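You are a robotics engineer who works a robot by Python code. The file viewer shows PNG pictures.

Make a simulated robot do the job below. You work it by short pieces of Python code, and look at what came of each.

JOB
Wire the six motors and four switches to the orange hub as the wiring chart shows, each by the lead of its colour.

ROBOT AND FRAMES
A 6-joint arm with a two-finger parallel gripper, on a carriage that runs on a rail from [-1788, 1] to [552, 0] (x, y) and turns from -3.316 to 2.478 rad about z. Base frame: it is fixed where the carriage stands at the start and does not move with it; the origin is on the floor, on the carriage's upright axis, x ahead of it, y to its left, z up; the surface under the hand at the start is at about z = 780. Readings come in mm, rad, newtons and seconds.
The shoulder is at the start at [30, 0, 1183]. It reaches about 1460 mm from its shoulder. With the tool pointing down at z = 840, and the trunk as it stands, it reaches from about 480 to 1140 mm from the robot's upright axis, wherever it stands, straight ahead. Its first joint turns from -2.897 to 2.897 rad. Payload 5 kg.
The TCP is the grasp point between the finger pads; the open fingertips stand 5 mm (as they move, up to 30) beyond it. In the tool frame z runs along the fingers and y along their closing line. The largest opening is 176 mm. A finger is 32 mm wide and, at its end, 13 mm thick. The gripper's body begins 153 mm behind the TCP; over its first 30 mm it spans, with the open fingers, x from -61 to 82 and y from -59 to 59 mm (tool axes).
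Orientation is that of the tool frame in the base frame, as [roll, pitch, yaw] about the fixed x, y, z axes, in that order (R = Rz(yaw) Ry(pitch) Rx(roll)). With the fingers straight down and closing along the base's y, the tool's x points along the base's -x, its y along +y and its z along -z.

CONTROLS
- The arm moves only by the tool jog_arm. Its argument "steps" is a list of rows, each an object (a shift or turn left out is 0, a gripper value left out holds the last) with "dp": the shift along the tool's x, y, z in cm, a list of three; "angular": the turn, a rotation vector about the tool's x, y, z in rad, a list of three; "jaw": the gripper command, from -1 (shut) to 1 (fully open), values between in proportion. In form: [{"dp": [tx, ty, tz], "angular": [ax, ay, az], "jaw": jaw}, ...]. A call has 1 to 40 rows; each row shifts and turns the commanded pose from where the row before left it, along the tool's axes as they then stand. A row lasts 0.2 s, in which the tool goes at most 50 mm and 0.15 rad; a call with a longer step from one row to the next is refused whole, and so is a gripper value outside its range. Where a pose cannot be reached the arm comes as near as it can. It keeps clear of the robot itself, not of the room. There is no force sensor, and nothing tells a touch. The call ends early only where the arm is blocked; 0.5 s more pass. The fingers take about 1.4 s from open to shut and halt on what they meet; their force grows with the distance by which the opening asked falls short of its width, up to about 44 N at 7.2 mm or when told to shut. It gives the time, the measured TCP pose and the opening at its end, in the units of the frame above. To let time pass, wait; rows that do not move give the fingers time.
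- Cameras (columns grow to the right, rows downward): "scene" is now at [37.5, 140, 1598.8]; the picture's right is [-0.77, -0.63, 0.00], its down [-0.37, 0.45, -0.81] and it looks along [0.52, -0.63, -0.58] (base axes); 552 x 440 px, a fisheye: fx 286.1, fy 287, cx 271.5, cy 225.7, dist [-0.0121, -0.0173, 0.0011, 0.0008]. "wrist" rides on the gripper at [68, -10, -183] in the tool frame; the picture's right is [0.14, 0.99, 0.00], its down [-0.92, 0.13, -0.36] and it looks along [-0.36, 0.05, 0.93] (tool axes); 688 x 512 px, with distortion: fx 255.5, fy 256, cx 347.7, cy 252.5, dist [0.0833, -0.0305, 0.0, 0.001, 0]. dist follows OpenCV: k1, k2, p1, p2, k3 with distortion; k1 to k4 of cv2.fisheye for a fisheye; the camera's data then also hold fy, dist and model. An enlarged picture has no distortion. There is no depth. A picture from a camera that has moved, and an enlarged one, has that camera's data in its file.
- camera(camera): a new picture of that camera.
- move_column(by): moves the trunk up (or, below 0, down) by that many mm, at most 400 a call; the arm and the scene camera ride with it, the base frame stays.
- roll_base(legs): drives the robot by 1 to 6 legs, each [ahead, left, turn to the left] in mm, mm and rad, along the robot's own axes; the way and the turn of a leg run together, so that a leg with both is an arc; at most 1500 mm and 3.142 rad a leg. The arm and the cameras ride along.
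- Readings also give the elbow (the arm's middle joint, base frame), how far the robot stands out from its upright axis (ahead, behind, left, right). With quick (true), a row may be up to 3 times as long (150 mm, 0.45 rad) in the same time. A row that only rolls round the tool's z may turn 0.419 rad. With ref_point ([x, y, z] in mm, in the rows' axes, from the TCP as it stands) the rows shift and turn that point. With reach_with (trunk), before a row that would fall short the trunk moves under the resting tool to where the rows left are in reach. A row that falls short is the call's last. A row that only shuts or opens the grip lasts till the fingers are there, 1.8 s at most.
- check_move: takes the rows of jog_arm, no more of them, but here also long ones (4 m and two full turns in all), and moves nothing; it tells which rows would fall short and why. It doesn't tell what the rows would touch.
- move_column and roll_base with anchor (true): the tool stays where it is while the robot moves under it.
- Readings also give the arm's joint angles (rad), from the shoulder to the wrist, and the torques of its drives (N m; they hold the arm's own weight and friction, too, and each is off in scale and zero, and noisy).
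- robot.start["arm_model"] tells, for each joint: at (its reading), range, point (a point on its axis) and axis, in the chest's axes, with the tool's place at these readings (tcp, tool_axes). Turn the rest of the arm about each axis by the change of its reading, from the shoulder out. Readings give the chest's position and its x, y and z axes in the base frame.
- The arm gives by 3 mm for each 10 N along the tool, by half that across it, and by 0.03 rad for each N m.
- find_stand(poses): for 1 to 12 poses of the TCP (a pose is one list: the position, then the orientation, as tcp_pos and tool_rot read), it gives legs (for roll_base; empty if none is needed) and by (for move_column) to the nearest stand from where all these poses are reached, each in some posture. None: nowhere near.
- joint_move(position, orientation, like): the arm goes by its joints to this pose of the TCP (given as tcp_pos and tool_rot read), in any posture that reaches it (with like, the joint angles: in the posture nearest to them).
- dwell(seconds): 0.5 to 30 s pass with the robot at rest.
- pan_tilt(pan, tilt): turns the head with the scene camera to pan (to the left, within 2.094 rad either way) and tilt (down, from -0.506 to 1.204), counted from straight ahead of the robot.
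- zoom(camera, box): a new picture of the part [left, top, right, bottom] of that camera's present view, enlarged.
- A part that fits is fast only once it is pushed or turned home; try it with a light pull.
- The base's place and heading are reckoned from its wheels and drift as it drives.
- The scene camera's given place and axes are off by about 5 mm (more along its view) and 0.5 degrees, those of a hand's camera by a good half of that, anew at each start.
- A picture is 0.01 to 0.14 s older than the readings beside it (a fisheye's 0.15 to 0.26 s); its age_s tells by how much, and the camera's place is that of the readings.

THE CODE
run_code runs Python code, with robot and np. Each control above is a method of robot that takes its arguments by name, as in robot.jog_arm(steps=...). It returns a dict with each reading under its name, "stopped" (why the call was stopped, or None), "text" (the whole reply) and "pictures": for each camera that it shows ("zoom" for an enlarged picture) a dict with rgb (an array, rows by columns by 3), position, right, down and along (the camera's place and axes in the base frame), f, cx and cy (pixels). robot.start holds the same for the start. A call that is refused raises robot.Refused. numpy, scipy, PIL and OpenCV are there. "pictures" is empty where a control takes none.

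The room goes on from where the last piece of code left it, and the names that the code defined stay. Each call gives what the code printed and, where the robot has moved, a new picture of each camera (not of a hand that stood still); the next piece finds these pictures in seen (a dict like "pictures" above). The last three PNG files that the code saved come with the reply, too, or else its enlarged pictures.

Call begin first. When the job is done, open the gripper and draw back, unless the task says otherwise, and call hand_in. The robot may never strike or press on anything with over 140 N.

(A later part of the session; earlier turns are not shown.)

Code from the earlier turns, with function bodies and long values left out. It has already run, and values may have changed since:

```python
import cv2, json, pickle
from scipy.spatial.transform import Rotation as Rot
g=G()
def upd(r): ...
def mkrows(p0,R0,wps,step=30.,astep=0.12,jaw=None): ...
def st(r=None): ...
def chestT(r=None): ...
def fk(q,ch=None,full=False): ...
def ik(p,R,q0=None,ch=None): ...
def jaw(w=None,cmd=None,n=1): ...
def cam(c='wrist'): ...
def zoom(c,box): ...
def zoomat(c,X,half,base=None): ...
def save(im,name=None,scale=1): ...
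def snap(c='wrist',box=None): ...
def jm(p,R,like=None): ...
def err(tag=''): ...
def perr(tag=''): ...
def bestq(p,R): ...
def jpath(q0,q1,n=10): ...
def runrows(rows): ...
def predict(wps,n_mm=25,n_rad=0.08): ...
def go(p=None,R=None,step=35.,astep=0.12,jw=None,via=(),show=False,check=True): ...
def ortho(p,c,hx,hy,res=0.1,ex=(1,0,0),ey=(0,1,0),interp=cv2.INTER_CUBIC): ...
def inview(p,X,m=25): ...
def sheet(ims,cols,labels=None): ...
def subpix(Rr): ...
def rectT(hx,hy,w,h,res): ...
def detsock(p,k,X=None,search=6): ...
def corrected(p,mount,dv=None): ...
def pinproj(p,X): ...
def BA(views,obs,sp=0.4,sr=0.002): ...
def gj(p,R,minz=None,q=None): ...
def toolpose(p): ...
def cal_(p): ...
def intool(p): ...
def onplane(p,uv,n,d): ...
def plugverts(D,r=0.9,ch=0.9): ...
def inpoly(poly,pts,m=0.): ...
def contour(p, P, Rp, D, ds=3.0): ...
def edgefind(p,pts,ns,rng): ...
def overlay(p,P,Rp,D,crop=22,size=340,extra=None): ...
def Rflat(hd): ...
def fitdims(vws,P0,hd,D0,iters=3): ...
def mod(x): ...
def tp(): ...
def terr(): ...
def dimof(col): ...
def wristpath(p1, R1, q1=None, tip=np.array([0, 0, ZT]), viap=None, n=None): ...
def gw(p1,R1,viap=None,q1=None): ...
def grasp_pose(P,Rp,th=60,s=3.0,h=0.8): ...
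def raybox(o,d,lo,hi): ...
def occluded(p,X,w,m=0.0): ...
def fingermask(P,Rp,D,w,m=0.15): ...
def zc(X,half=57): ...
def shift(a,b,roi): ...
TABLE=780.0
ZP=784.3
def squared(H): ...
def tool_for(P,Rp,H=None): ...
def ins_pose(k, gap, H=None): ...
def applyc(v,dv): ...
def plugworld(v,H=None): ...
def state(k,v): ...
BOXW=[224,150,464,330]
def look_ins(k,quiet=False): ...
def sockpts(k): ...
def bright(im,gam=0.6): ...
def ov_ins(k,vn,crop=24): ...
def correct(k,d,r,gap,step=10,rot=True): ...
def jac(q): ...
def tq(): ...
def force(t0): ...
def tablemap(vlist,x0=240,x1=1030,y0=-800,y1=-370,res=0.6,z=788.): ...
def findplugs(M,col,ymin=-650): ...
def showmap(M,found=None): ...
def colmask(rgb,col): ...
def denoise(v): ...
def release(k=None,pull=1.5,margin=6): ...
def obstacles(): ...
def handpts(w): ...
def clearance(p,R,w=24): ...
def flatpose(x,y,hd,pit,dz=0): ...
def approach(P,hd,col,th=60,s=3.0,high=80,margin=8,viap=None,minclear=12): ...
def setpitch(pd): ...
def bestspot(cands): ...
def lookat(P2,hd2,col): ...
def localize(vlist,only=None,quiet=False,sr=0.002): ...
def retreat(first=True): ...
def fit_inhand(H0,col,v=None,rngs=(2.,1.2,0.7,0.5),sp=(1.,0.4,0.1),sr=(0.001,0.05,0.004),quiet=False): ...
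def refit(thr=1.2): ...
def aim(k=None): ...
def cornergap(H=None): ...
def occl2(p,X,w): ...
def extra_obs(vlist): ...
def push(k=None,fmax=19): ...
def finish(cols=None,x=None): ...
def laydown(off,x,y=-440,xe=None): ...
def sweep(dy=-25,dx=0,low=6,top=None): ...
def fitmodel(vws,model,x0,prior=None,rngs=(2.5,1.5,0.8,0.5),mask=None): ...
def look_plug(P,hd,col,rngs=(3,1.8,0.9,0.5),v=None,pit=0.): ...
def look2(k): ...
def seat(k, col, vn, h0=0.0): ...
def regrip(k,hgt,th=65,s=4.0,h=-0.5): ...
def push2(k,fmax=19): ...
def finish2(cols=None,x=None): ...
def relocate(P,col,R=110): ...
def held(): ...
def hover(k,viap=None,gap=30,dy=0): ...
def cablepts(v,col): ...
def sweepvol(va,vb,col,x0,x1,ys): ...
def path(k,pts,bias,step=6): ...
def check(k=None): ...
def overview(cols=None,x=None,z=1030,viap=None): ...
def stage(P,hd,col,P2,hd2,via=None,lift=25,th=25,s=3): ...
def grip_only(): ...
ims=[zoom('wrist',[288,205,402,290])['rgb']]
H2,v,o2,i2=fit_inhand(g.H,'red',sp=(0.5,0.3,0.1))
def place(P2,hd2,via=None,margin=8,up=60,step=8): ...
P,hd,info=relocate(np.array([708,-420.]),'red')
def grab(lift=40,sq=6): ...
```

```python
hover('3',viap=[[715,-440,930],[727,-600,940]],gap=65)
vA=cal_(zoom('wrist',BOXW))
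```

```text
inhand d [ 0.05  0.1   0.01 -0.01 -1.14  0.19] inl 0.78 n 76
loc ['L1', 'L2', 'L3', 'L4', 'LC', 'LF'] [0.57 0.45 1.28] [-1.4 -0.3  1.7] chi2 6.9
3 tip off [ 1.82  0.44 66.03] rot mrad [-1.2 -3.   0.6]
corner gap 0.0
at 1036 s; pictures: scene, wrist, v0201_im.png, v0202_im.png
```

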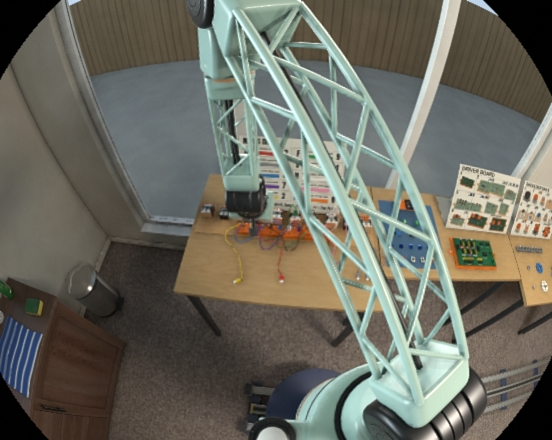

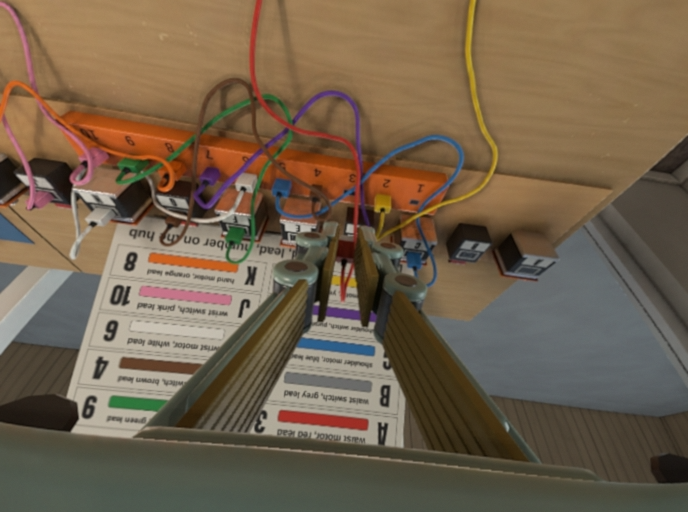

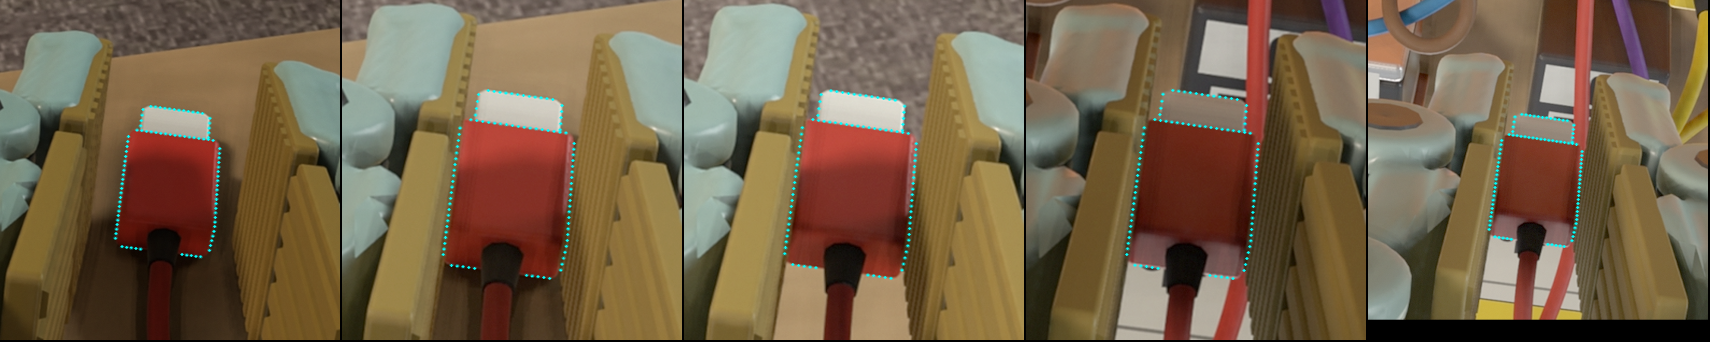

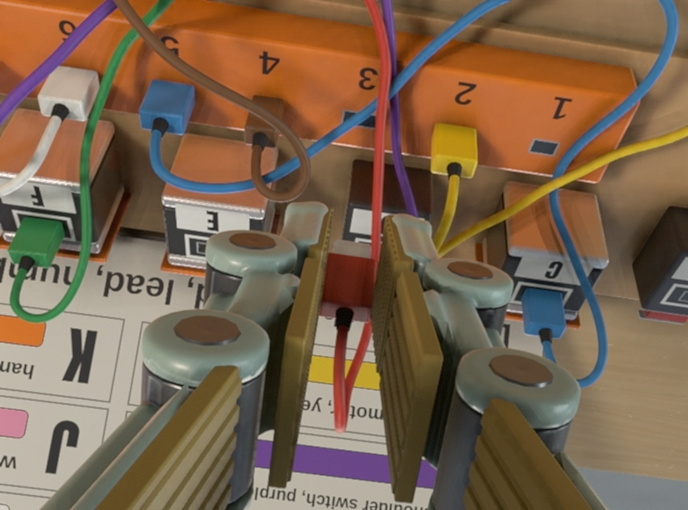

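```python
def locv():
    vw=cal_(zoom('wrist',BOXW)); dv,u=localize([vw],quiet=True)
    return applyc(vw,dv) if dv is not None else vw
vA=locv()
go(g.cmd[0]+[-30,0,0],step=10,check=False); held()
vB=locv(); save(bright(vB['rgb'],0.8))
for col in ['purple','blue','brown']:
    sweepvol(vA,vB,col,680,790,[-660,-670,-680,-690,-700,-710])
sc=zoom('scene',[215,205,290,265]); save(sc)
```

```text
purple [ 736. -660.  816.] 0.6
purple [ 738. -670.  815.] 7.3
purple [ 740.  -680.   812.5] 10.2
purple [ 742.5 -690.   827. ] 11.1
purple [ 746. -700.  820.] 21.1
purple [ 751.5 -710.   826.5] 21.2
blue [ 740. -660.  813.] 16.3
blue [ 724.5 -670.   829.5] 26.7
blue [ 785.  -680.   889.5] 28.2
blue [ 789.  -690.   882.5] 70.6
blue [ 686.5 -700.   839.5] 8.4
blue [ 686. -710.  829.] 5.5
brown [ 699.  -660.   850.5] 63.6
brown [ 702. -670.  841.] 46.9
brown [ 763.5 -680.   883. ] 44.8
brown [ 767.5 -690.   873.5] 56.4
brown [ 772.  -700.   864.5] 54.9
brown [ 776. -710.  856.] 52.0
at 1037 s; pictures: scene, wrist, v0203_im.png, v0204_im.png
```

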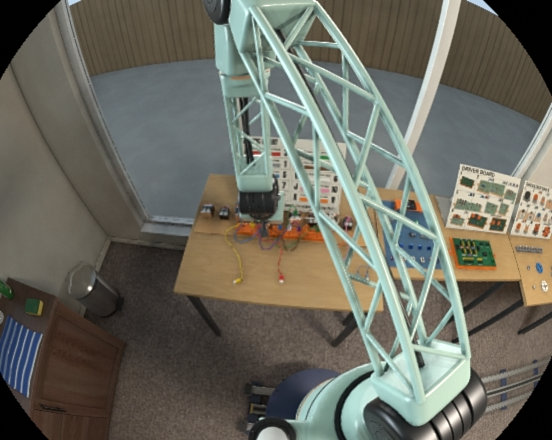

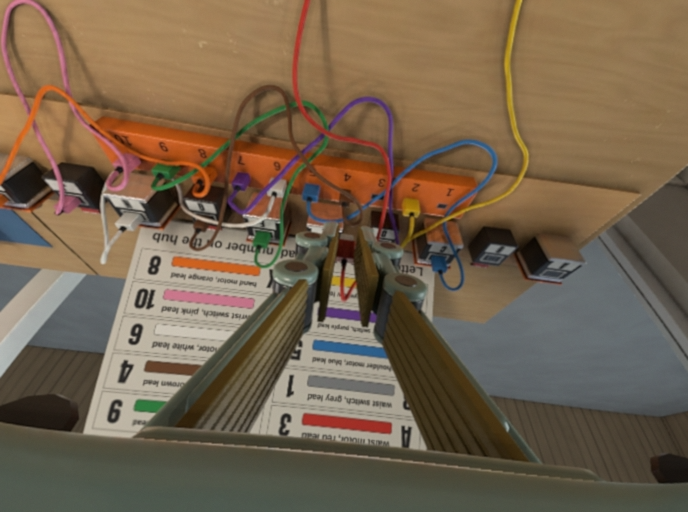

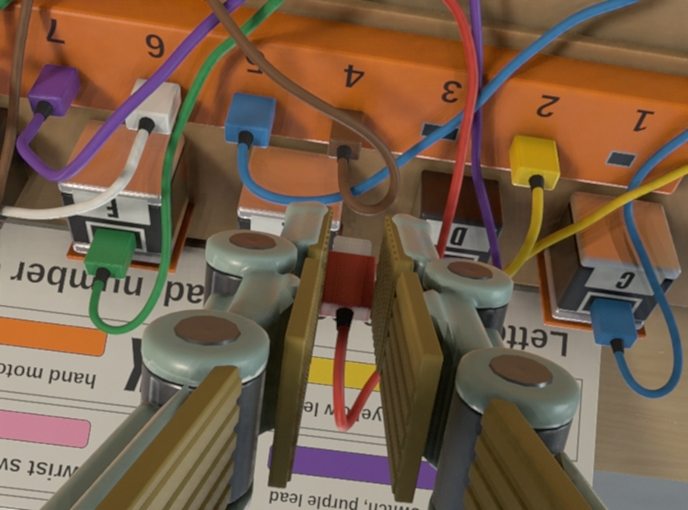

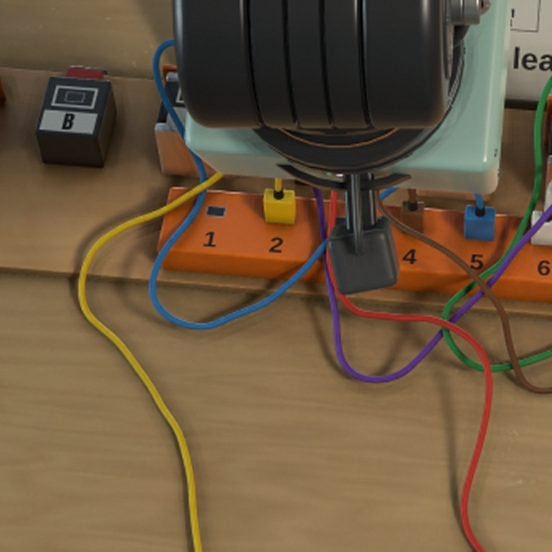

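```python
bias=np.array([1.2,0.3,0])
path('3',[(10,-10,68),(50,-10,68),(50,-20,55),(0,-22,55)],bias,step=10); held()
vC=locv(); save(bright(vC['rgb'],0.8)); print(g.r['width'])
```

```text
16.0
at 1042 s; pictures: scene, wrist, v0205_im.png
```

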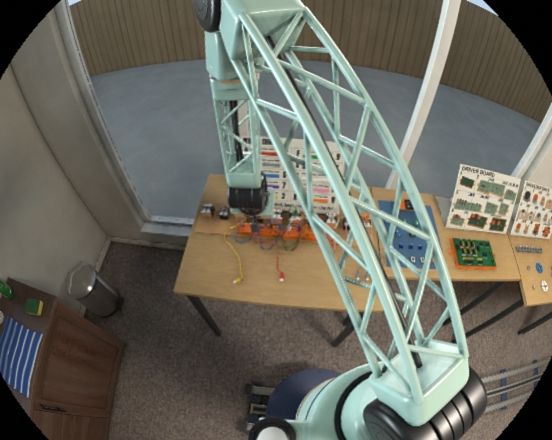

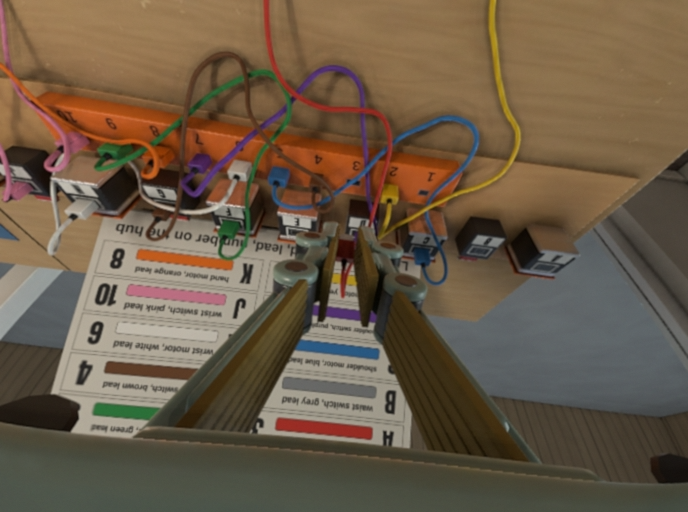

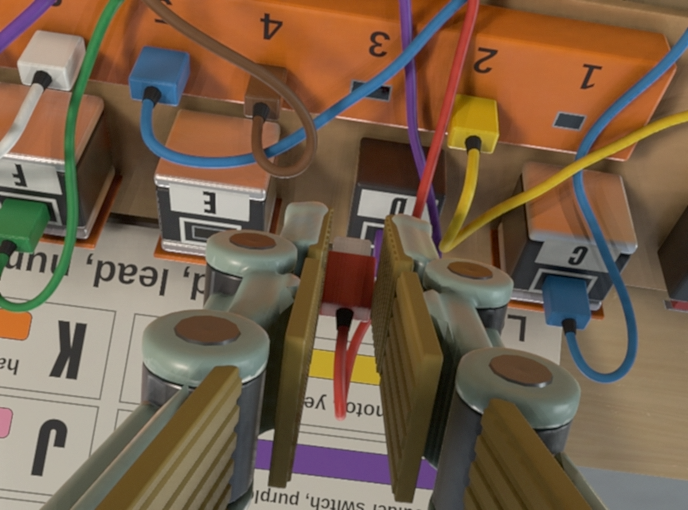

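```python
path('3',[(-2,-22,30),(-2,-22,7)],bias,step=6); held(); vD=locv()
path('3',[(-1,-10,7),(0,0,7)],bias,step=5)
check(); save(bright(vD['rgb'],0.8))
```

```text
inhand d [-0.1  -0.15  0.04 -0.01 -6.62  0.21] inl 0.94 n 67
plug moved in hand; H [-4.56 -0.05 41.04] pitch 57.0
loc ['L1', 'L4', 'L5', 'L4'] [ 0.16 -0.42 -0.08] [-0.5  0.7  0.8] chi2 2.5
3 tip off [0.65 2.7  8.81] rot mrad [66.2 -0.7  0.3]
corner gap -1.4
at 1047 s; pictures: scene, wrist, v0206_im.png, v0207_im.png, v0208_im.png
```

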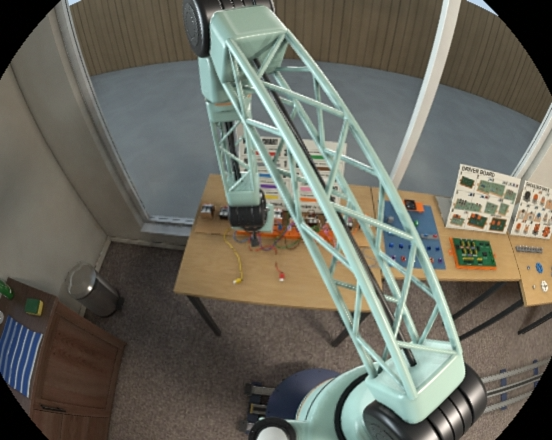

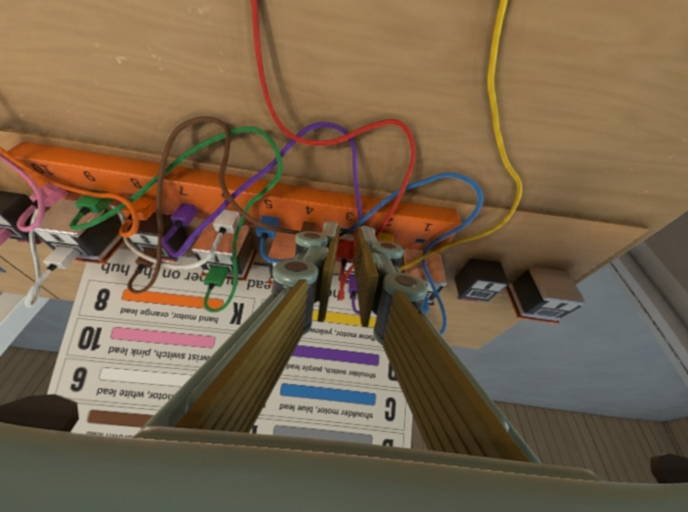

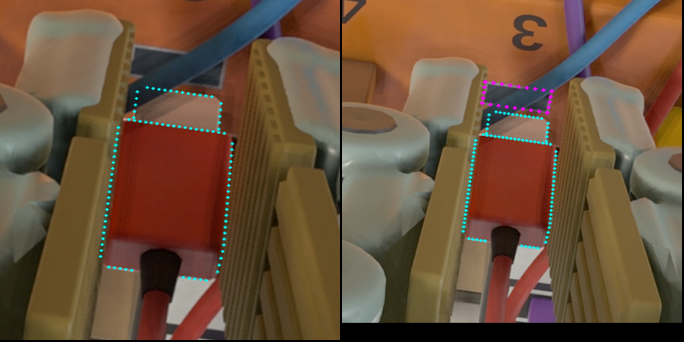

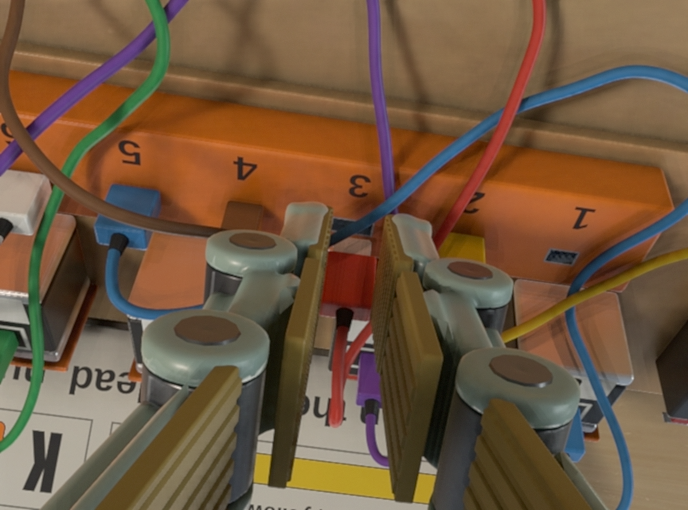

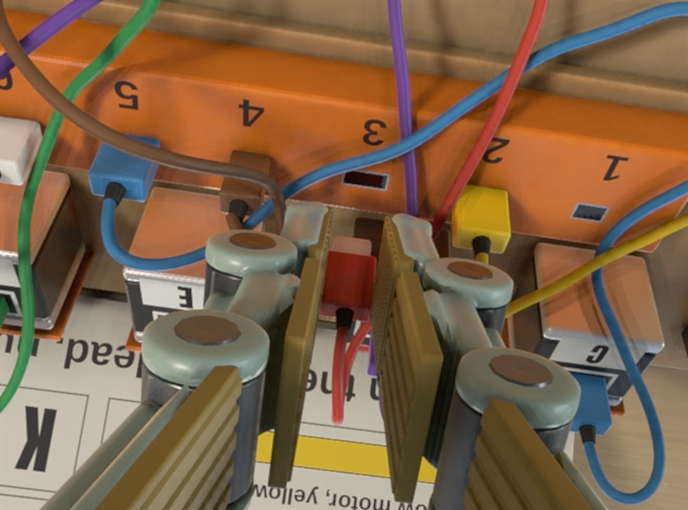

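```python
v=cal_(zoom('wrist',[288,195,402,280])); save(cv2.resize(bright(v['rgb'],0.6),None,fx=1.6,fy=1.6,interpolation=cv2.INTER_CUBIC))
a=cv2.resize(bright(vD['rgb'],0.6)[200:340,280:420],None,fx=4,fy=4,interpolation=cv2.INTER_CUBIC); vw=cal_(zoom('wrist',BOXW))
b=cv2.resize(bright(vw['rgb'],0.6)[200:340,280:420],None,fx=4,fy=4,interpolation=cv2.INTER_CUBIC)
save(np.hstack([a,b]))
```

```text
at 1047 s; pictures: v0209_im.png, v0210_im.png
```

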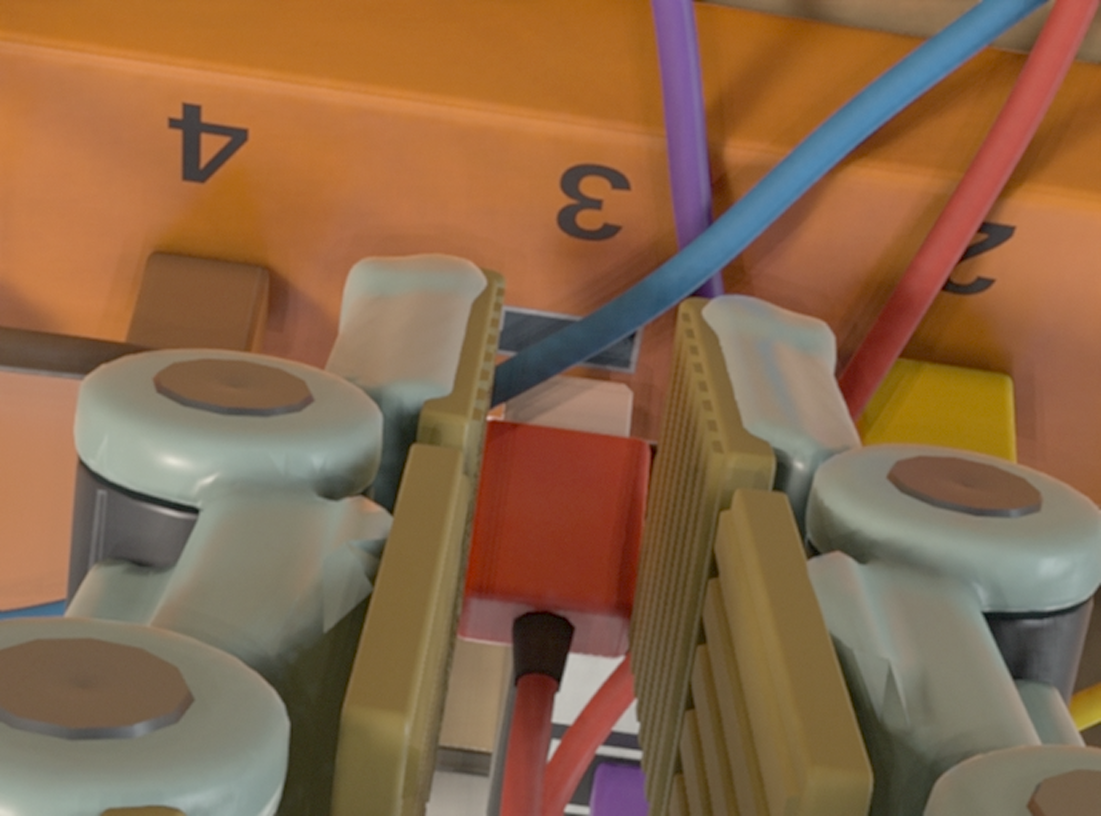

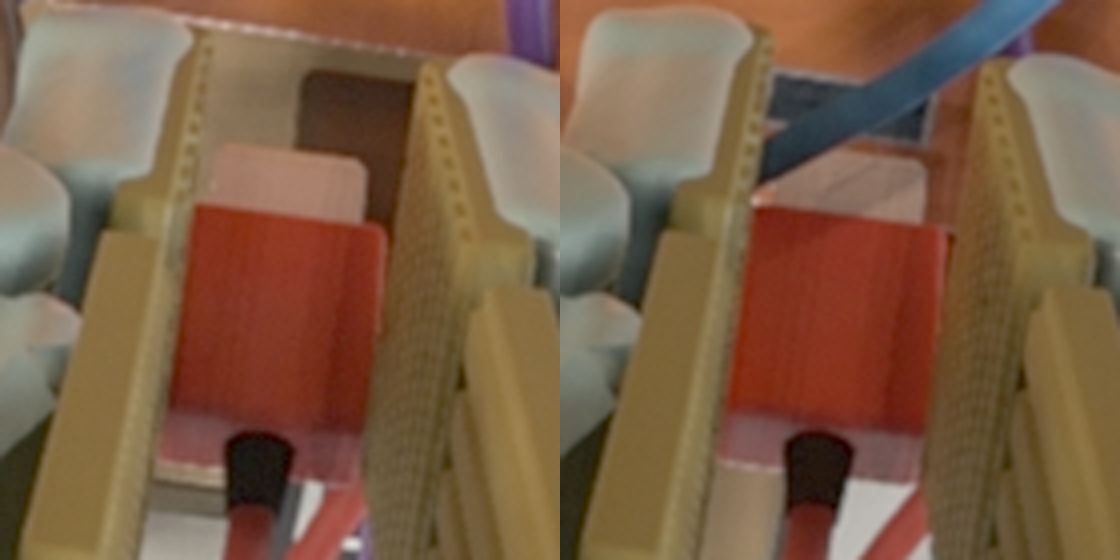

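```python
t=np.radians(60.8); a=np.array([np.cos(t),0,np.sin(t)]); w=g.H[1][:,1]; w=w-a*(w@a); w/=np.linalg.norm(w)
g.H=(np.array([-5.68,0.08,41.48]),np.c_[a,w,np.cross(a,w)]); print(g.H[1].round(3),cornergap())
d,r,vw,vn,u=look_ins('3')
bias=np.array([1.2,0.3,1.0])
ims=[]
def peek():
    v=cal_(zoom('wrist',[288,185,402,270])); ims.append(bright(v['rgb'],0.65)); return v
path('3',[(0,0,4.5)],bias,step=4); v1=peek()
path('3',[(0,8,4.5)],bias,step=4); v2=peek()
path('3',[(0,16,4.5)],bias,step=4); v3=peek()
path('3',[(0,0,3.5)],bias,step=4); v4=peek()
save(sheet(ims,2)); d,r,vw,vn,u=look_ins('3'); print(g.r['width'])
```

```text
[[ 0.49  0.    0.87]
 [ 0.   -1.    0.  ]
 [ 0.87 -0.   -0.49]] 0.05539349101855159
loc ['L1', 'L4', 'L5', 'L4'] [ 0.16 -0.42 -0.07] [-0.5  0.7  0.8] chi2 2.5
3 tip off [0.7  0.96 8.96] rot mrad [-0.8  8.2  0.3]
loc ['L1', 'L4', 'L5', 'L4'] [-0.12 -0.65 -1.02] [ 0.4 -0.1 -1. ] chi2 4.9
3 tip off [0.09 0.73 4.56] rot mrad [ 3.4  0.2 -0.2]
16.0
at 1050 s; pictures: scene, wrist, v0211_im.png
```

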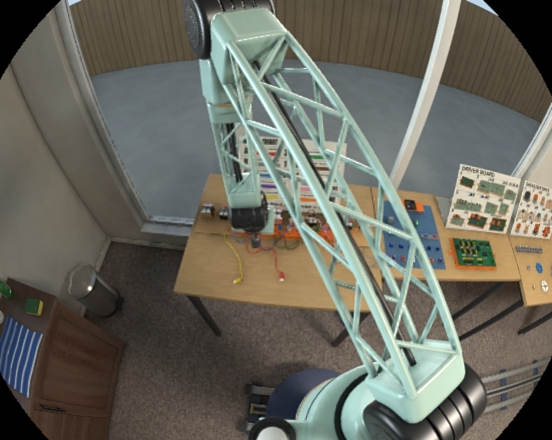

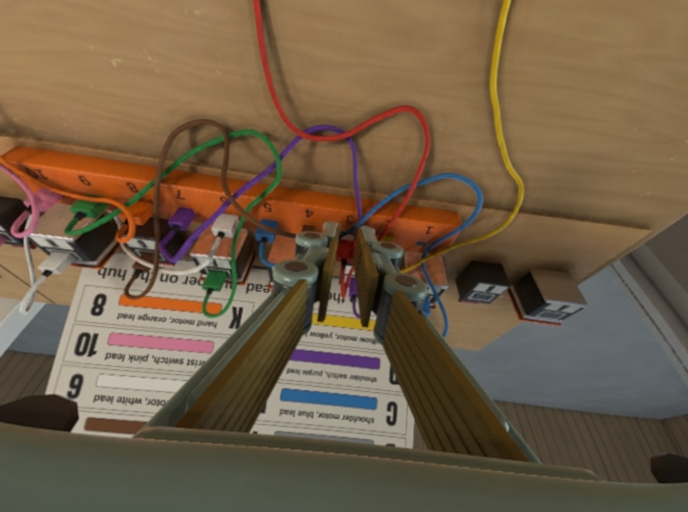

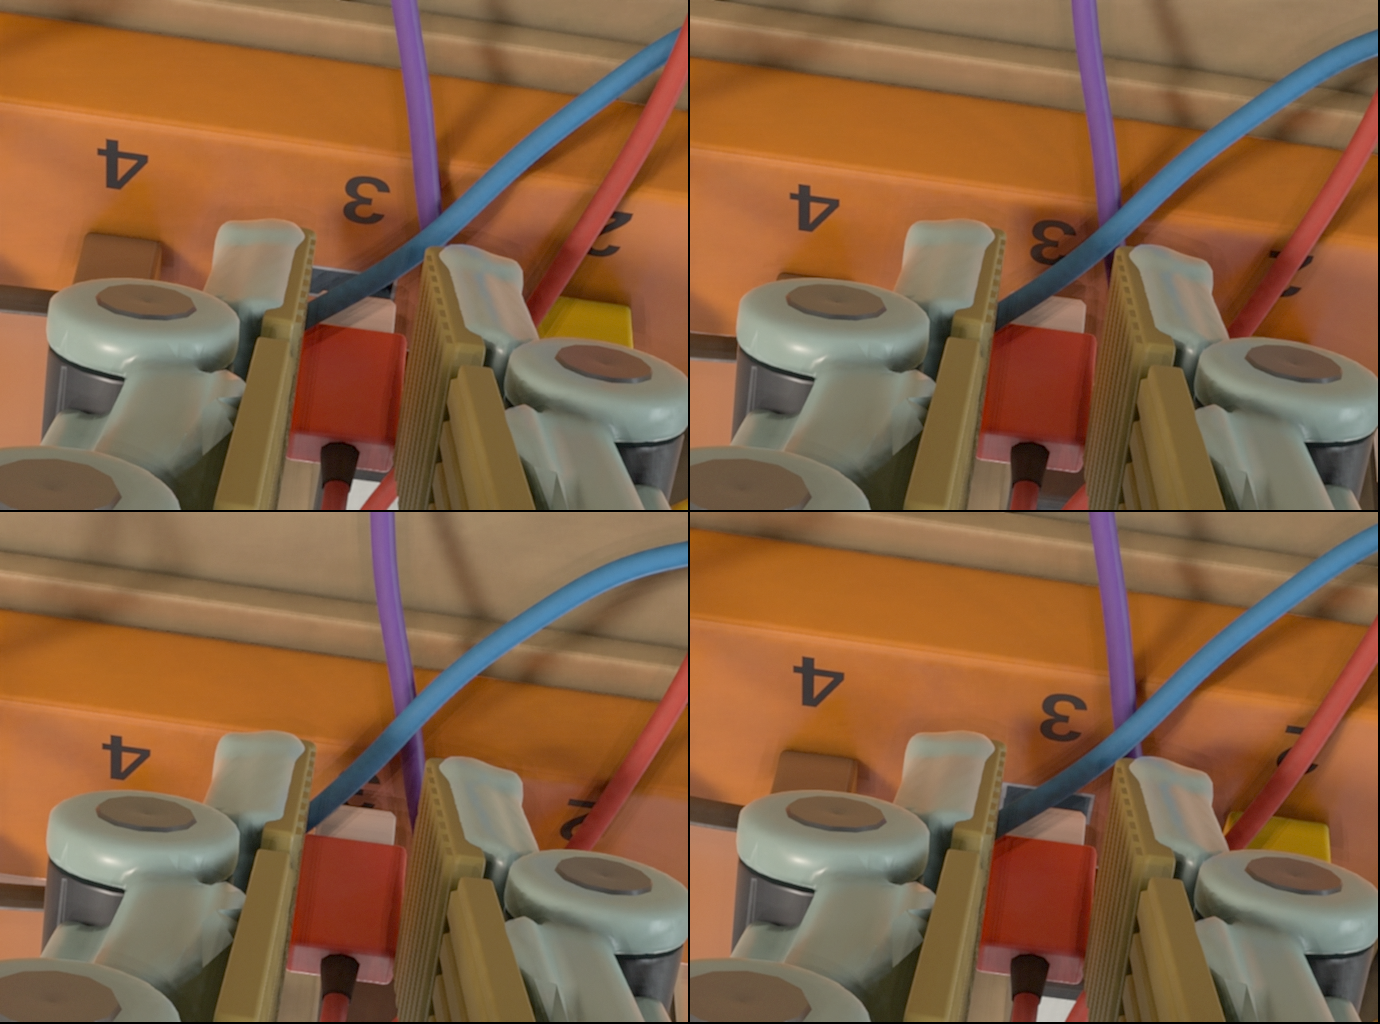

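```python
g.last=(d,r); g.k='3'; aim(); dep=push(); print(dep); save(sheet(g.ov,4)); save(bright(g.vn['rgb'],0.65))
```

```text
loc ['L1', 'L4', 'L5', 'L4'] [ 0.79 -0.03  0.12] [-0.2 -0.2  0.9] chi2 3.3
3 tip off [0.2  0.69 3.49] rot mrad [ 1.2 -1.5  1.1]
-2 [ 0.35  0.72 -0.31] eff -0.99 F [-0.4  2.5  9.3] ['L1', 'L4', 'L5', 'L4']
-5 [ 0.4  -0.   -2.52] eff -2.52 F [-1.1  0.3  8.9] ['L1', 'L4', 'L5', 'L4']
-8 [ 0.38  0.03 -4.67] eff -4.70 F [-0.9 -0.   9.3] ['L1', 'L4', 'L5', 'L4']
-11 [ 0.38  0.07 -5.64] eff -5.70 F [ 1.2  2.  15.9] ['L1', 'L4', 'L5', 'L4']
-13.5 [ 0.36  0.05 -6.42] eff -6.47 F [-1.1  1.2 19.4] ['L1', 'L4', 'L5', 'L4']
-6.469648541929006
at 1054 s; pictures: scene, wrist, v0212_im.png, v0213_im.png
```

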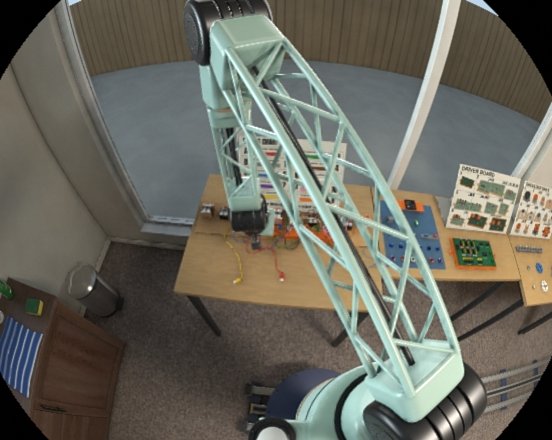

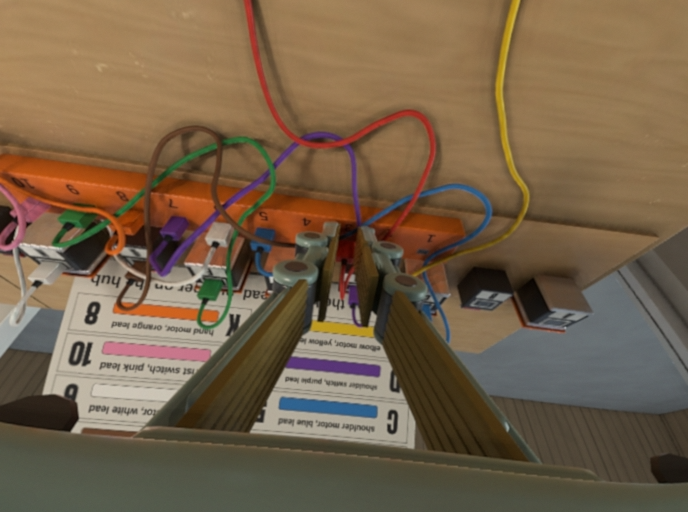

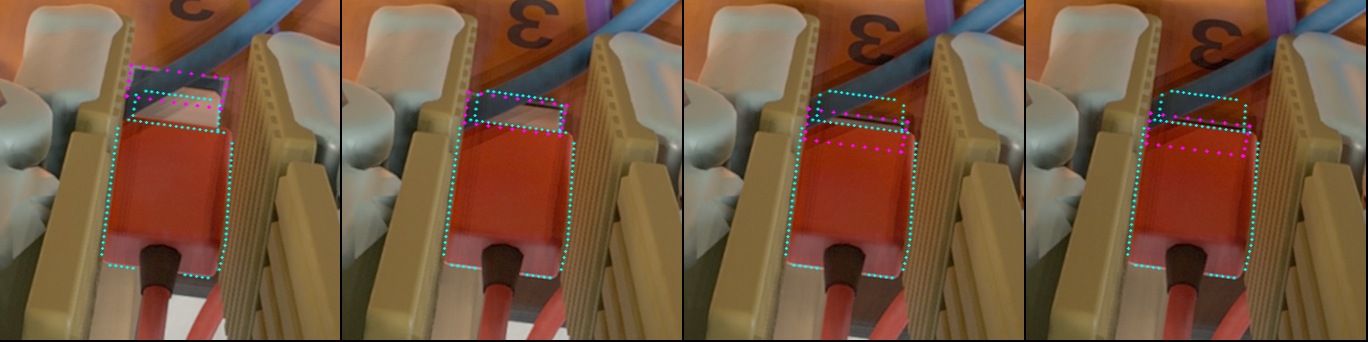

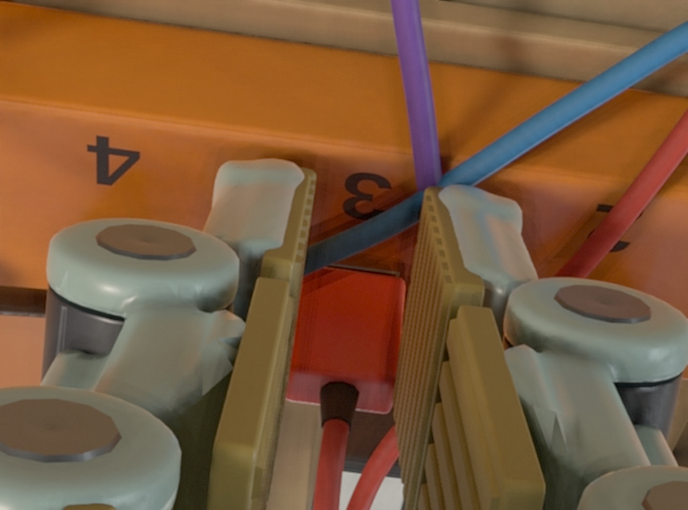

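```python
p=g.cmd[0].copy(); p[2]=g.z0+dep-1.0; go(p,step=3,check=False); print(force(g.t0).round(1))
jaw(16+5.5); g.ov=[]
go(g.cmd[0]+[0,0,6],step=4,check=False)
v=peek()
regrip('3',8.15+dep,th=74,s=4.5,h=-1); save(sheet(g.ov,2)); save(bright(cal_(zoom('wrist',[288,185,402,270]))['rgb'],0.65)); save(ims[-1])
```

```text
[-0.2  1.1  4.5]
front face 1.18 mm up, inl 0.89 ['L1', 'L4', 'L4']
e [-1.99 -0.6  -2.64]
corner gap 7.8
at 1058 s; pictures: scene, wrist, v0214_im.png, v0215_im.png, v0216_im.png
```

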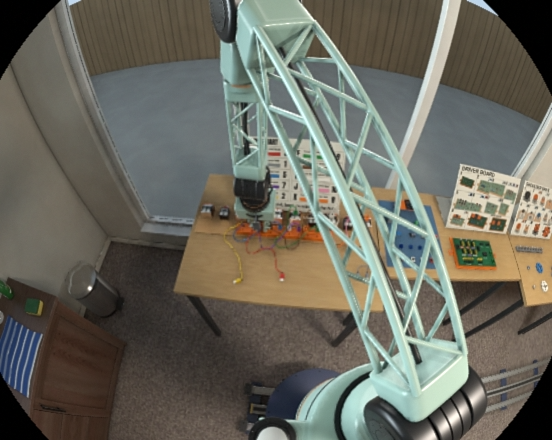

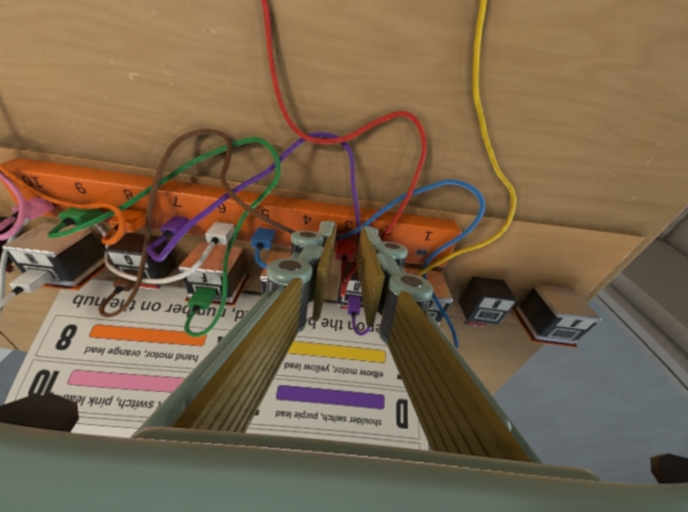

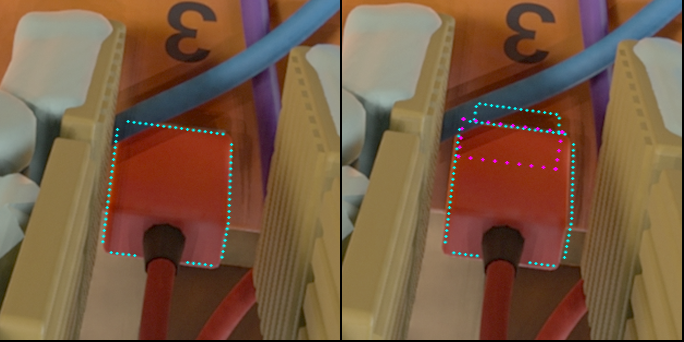

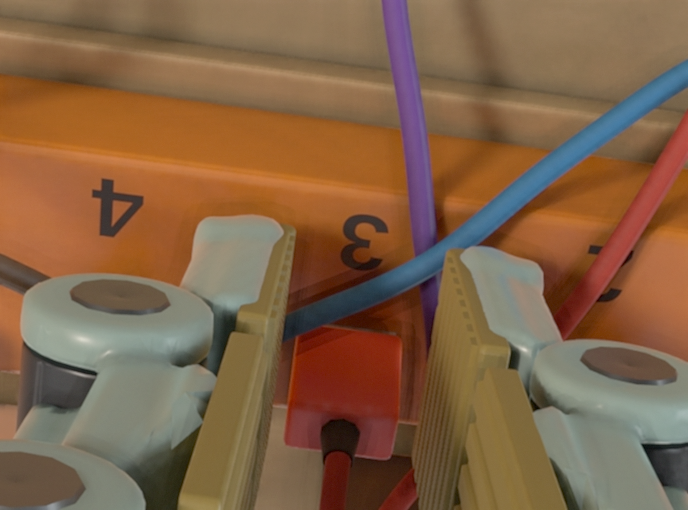

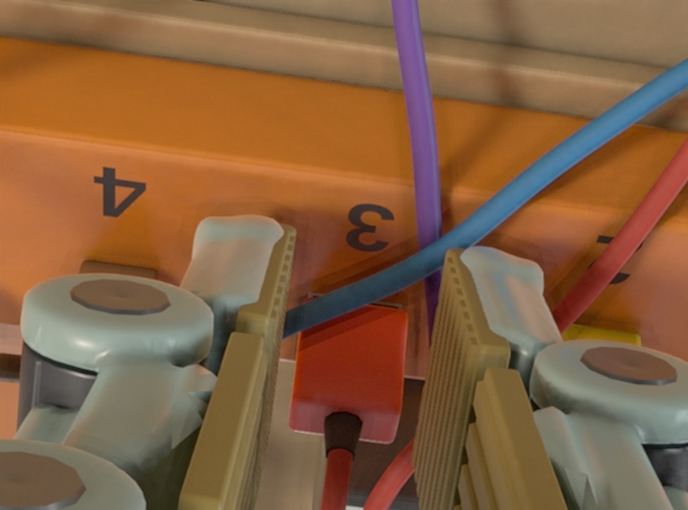

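```python
dep=push2('3'); print(dep); save(sheet(g.ov,3)); save(bright(g.vn['rgb'],0.65))
```

```text
width 16.0
-11 [ 0.58 -0.19 -7.95] eff -7.78 F [-1.3  0.1  7.2] ['L1', 'L4', 'LC', 'L4']
-13.5 [ 0.6  -0.22 -8.52] eff -8.32 F [-2.2  0.5 13.7] ['L1', 'L4', 'LC', 'L4']
-15.5 [ 0.61 -0.2  -8.53] eff -8.34 F [-2.3  1.1 19.3] ['L1', 'L4', 'LC', 'L4']
-8.341123511283167
at 1062 s; pictures: scene, wrist, v0217_im.png, v0218_im.png
```

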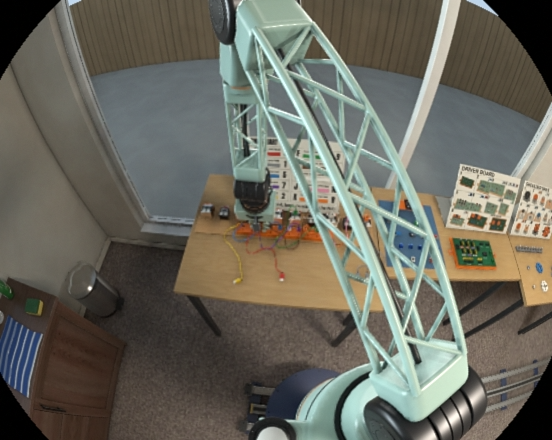

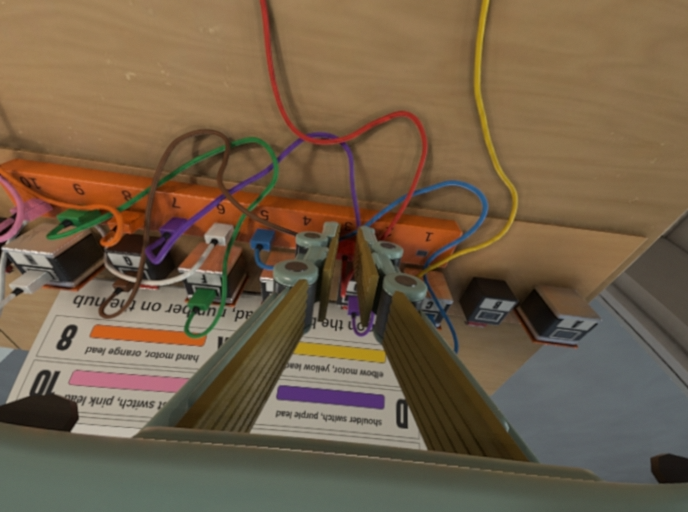

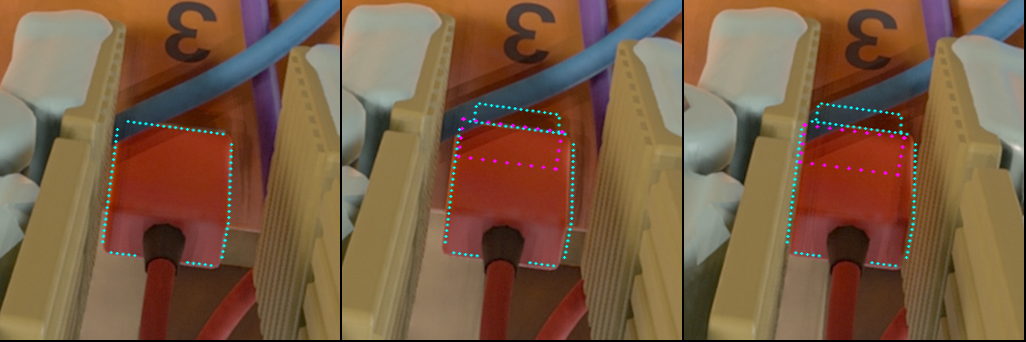

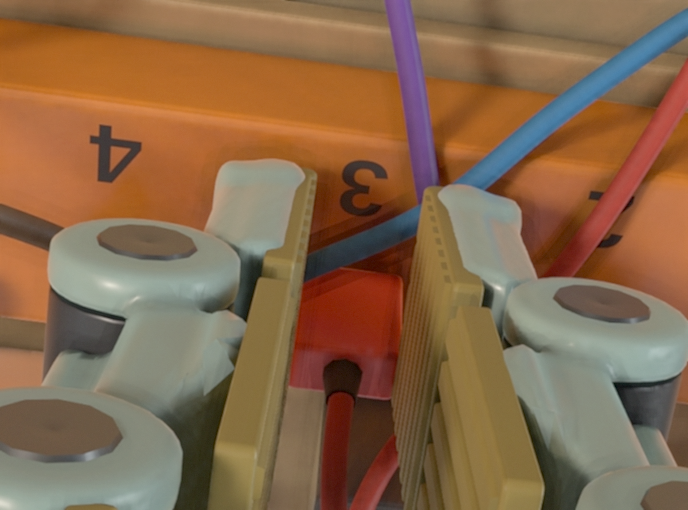

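```python
g.ov=[]; release('3',pull=0.5); retreat(); f=overview(['yellow','red','grey'],720)
```

```text
pull [ 0.57 -0.08 -8.6 ] F [-2.  -1.2 -0.6]
go err [1.99 0.74 4.27] [-0.7  4.4 -5.1] mrad
yellow [([793.0, -454.0], -59, 77, 20.3, 10.3)]
red [([630.0, -488.0], 0, 49, 19.2, 16.2)]
grey [([315.0, -514.0], 0, 64, 21.6, 17.4), ([351.0, -514.0], 0, 62, 21.0, 17.4)]
at 1073 s; pictures: scene, wrist, v0219_im.png, v0220_im.png
```

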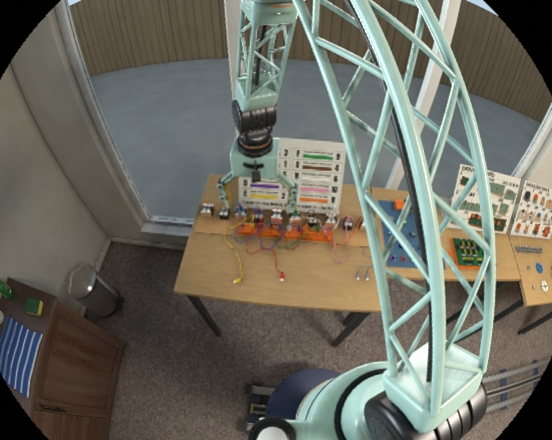

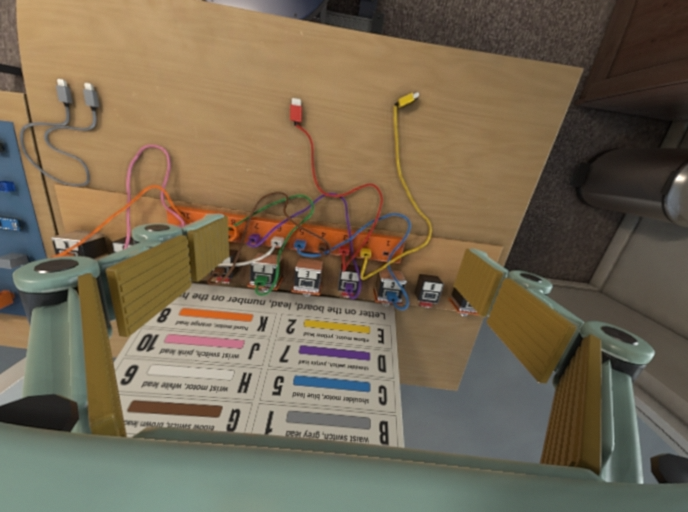

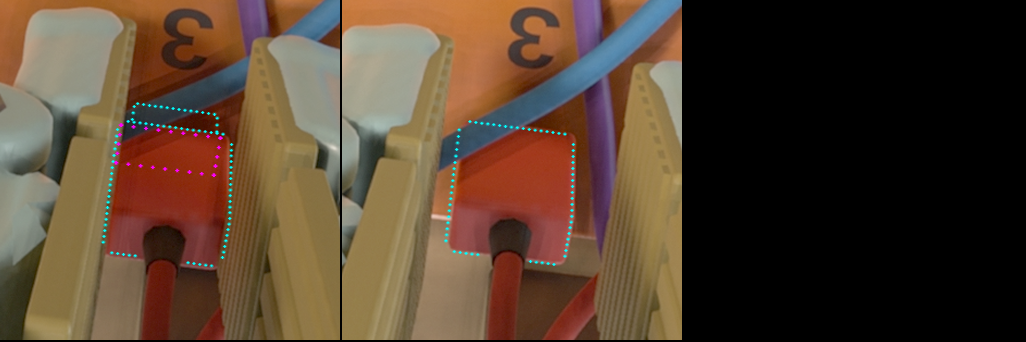

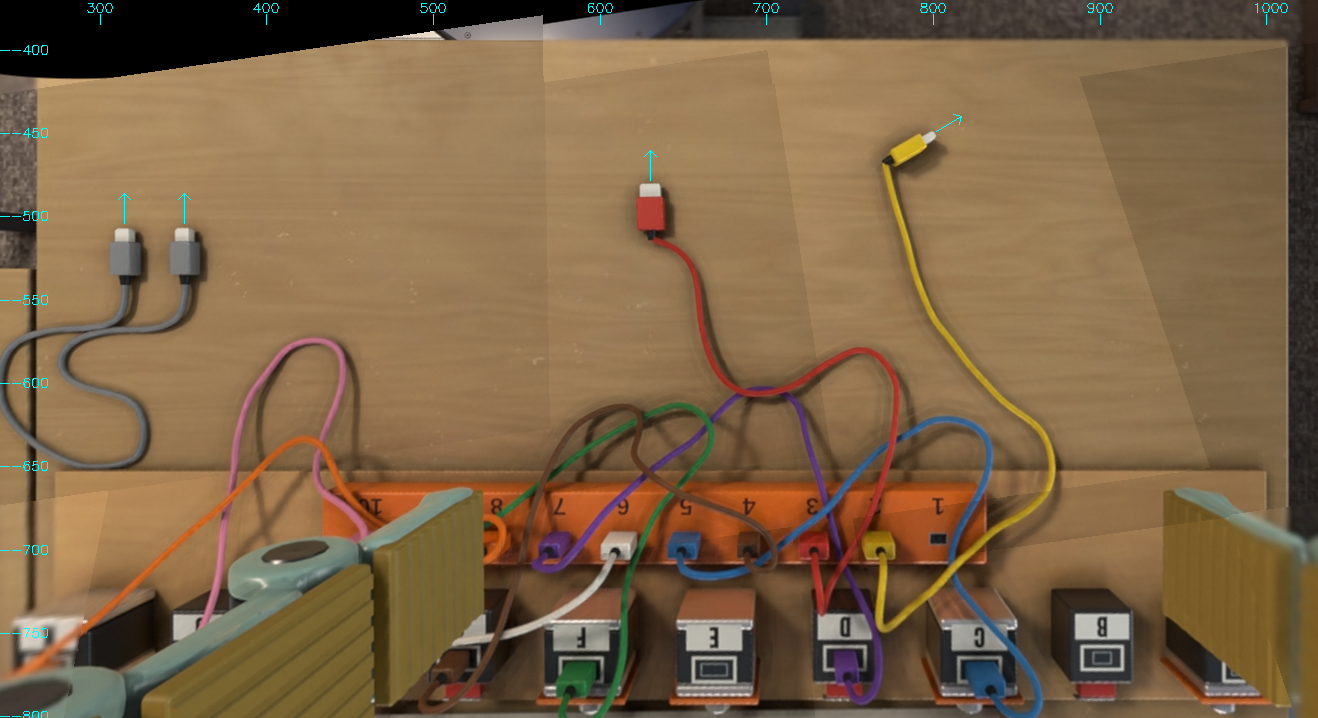

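```python
def edgepose(x,y,hd): return np.array([x,y,TABLE+8.05]),Rflat(hd)@Rot.from_euler('x',90,degrees=True).as_matrix()
def look_edge(P,hd,col='yellow',rngs=(5,3,1.5,0.8,0.5)):
    D=dimof(col); v=zc(np.r_[P[:2],788]); x0=np.r_[P[:2],hd]
    x,info=fitmodel([v],lambda x:edgepose(*x)+(D,),x0,prior=lambda x:(x-x0)/np.array([8,8,15.]),rngs=rngs)
    Pp,Rp=edgepose(*x); print('edge plug',x.round(1),info['inl'],info['n']); g.ov.append(overlay(v,Pp,Rp,D,crop=34)); return Pp,x[2]
g.ov=[]; Py,hy=look_edge(np.array([792,-457.]),-59)
jaw(44)
def pushpose(P,hd,off,h=11):
    pg,Rg=grasp_pose(np.r_[P[:2],ZP],Rflat(hd),25,9,h); return pg+Rflat(hd)[:,1]*off,Rg
pg,Rg=pushpose(Py,hy,13); print(clearance(pg,Rg),bestq(pg,Rg),Rflat(hy)[:,1])
gw(pg+[0,0,45],Rg); Py,hy=look_edge(Py,hy); save(sheet(g.ov,2))
```

```text
edge plug [ 793.2 -455.5  -59.9] 0.7471910112359551 178
(300, 156, 'plug4') [-0.48  1.08  0.    2.24 -1.23 -0.47  2.71] [-0.5   0.87  0.  ]
edge plug [ 794.4 -456.1  -59.9] 0.7111111111111111 135
at 1080 s; pictures: scene, wrist, v0221_im.png
```

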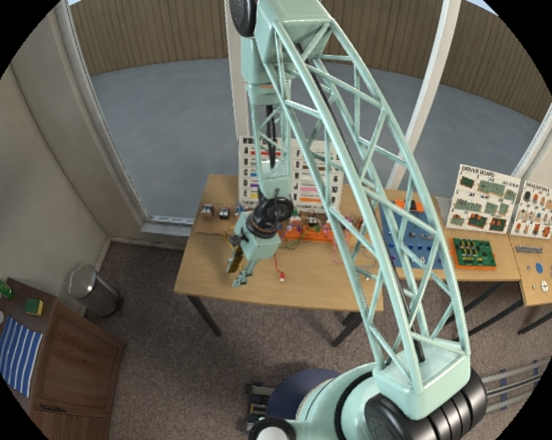

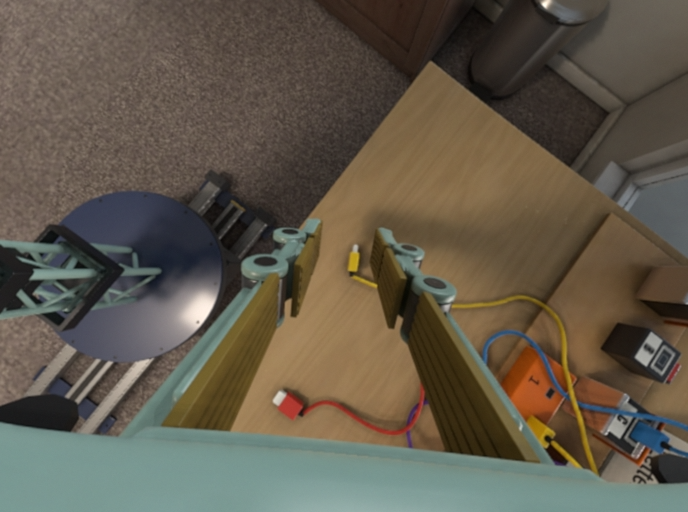

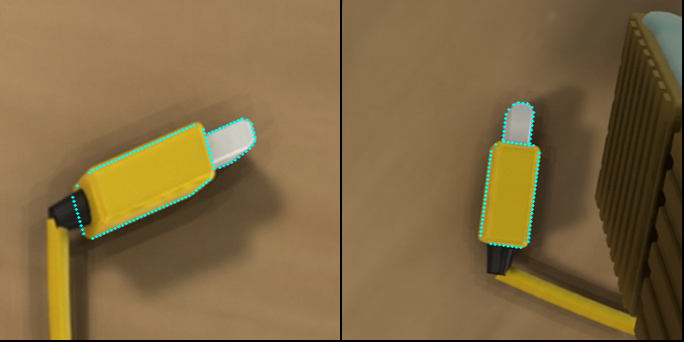

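```python
ims=[]
def peek(box=[268,185,422,300]):
    v=cal_(zoom('wrist',box)); ims.append(cv2.resize(bright(v['rgb'],0.8),(459,341))); return v
pg,Rg=pushpose(Py,hy,13); go(pg+[0,0,12],Rg,step=12); go(pg,Rg,step=5,check=False); peek()
for off in (19,24,29,34):
    pg,Rg=pushpose(Py,hy,off); go(pg,Rg,step=3,check=False); peek()
go(pg+[0,0,40],step=10,check=False); peek()
save(sheet(ims,3))
```

```text
at 1086 s; pictures: scene, wrist, v0222_im.png
```

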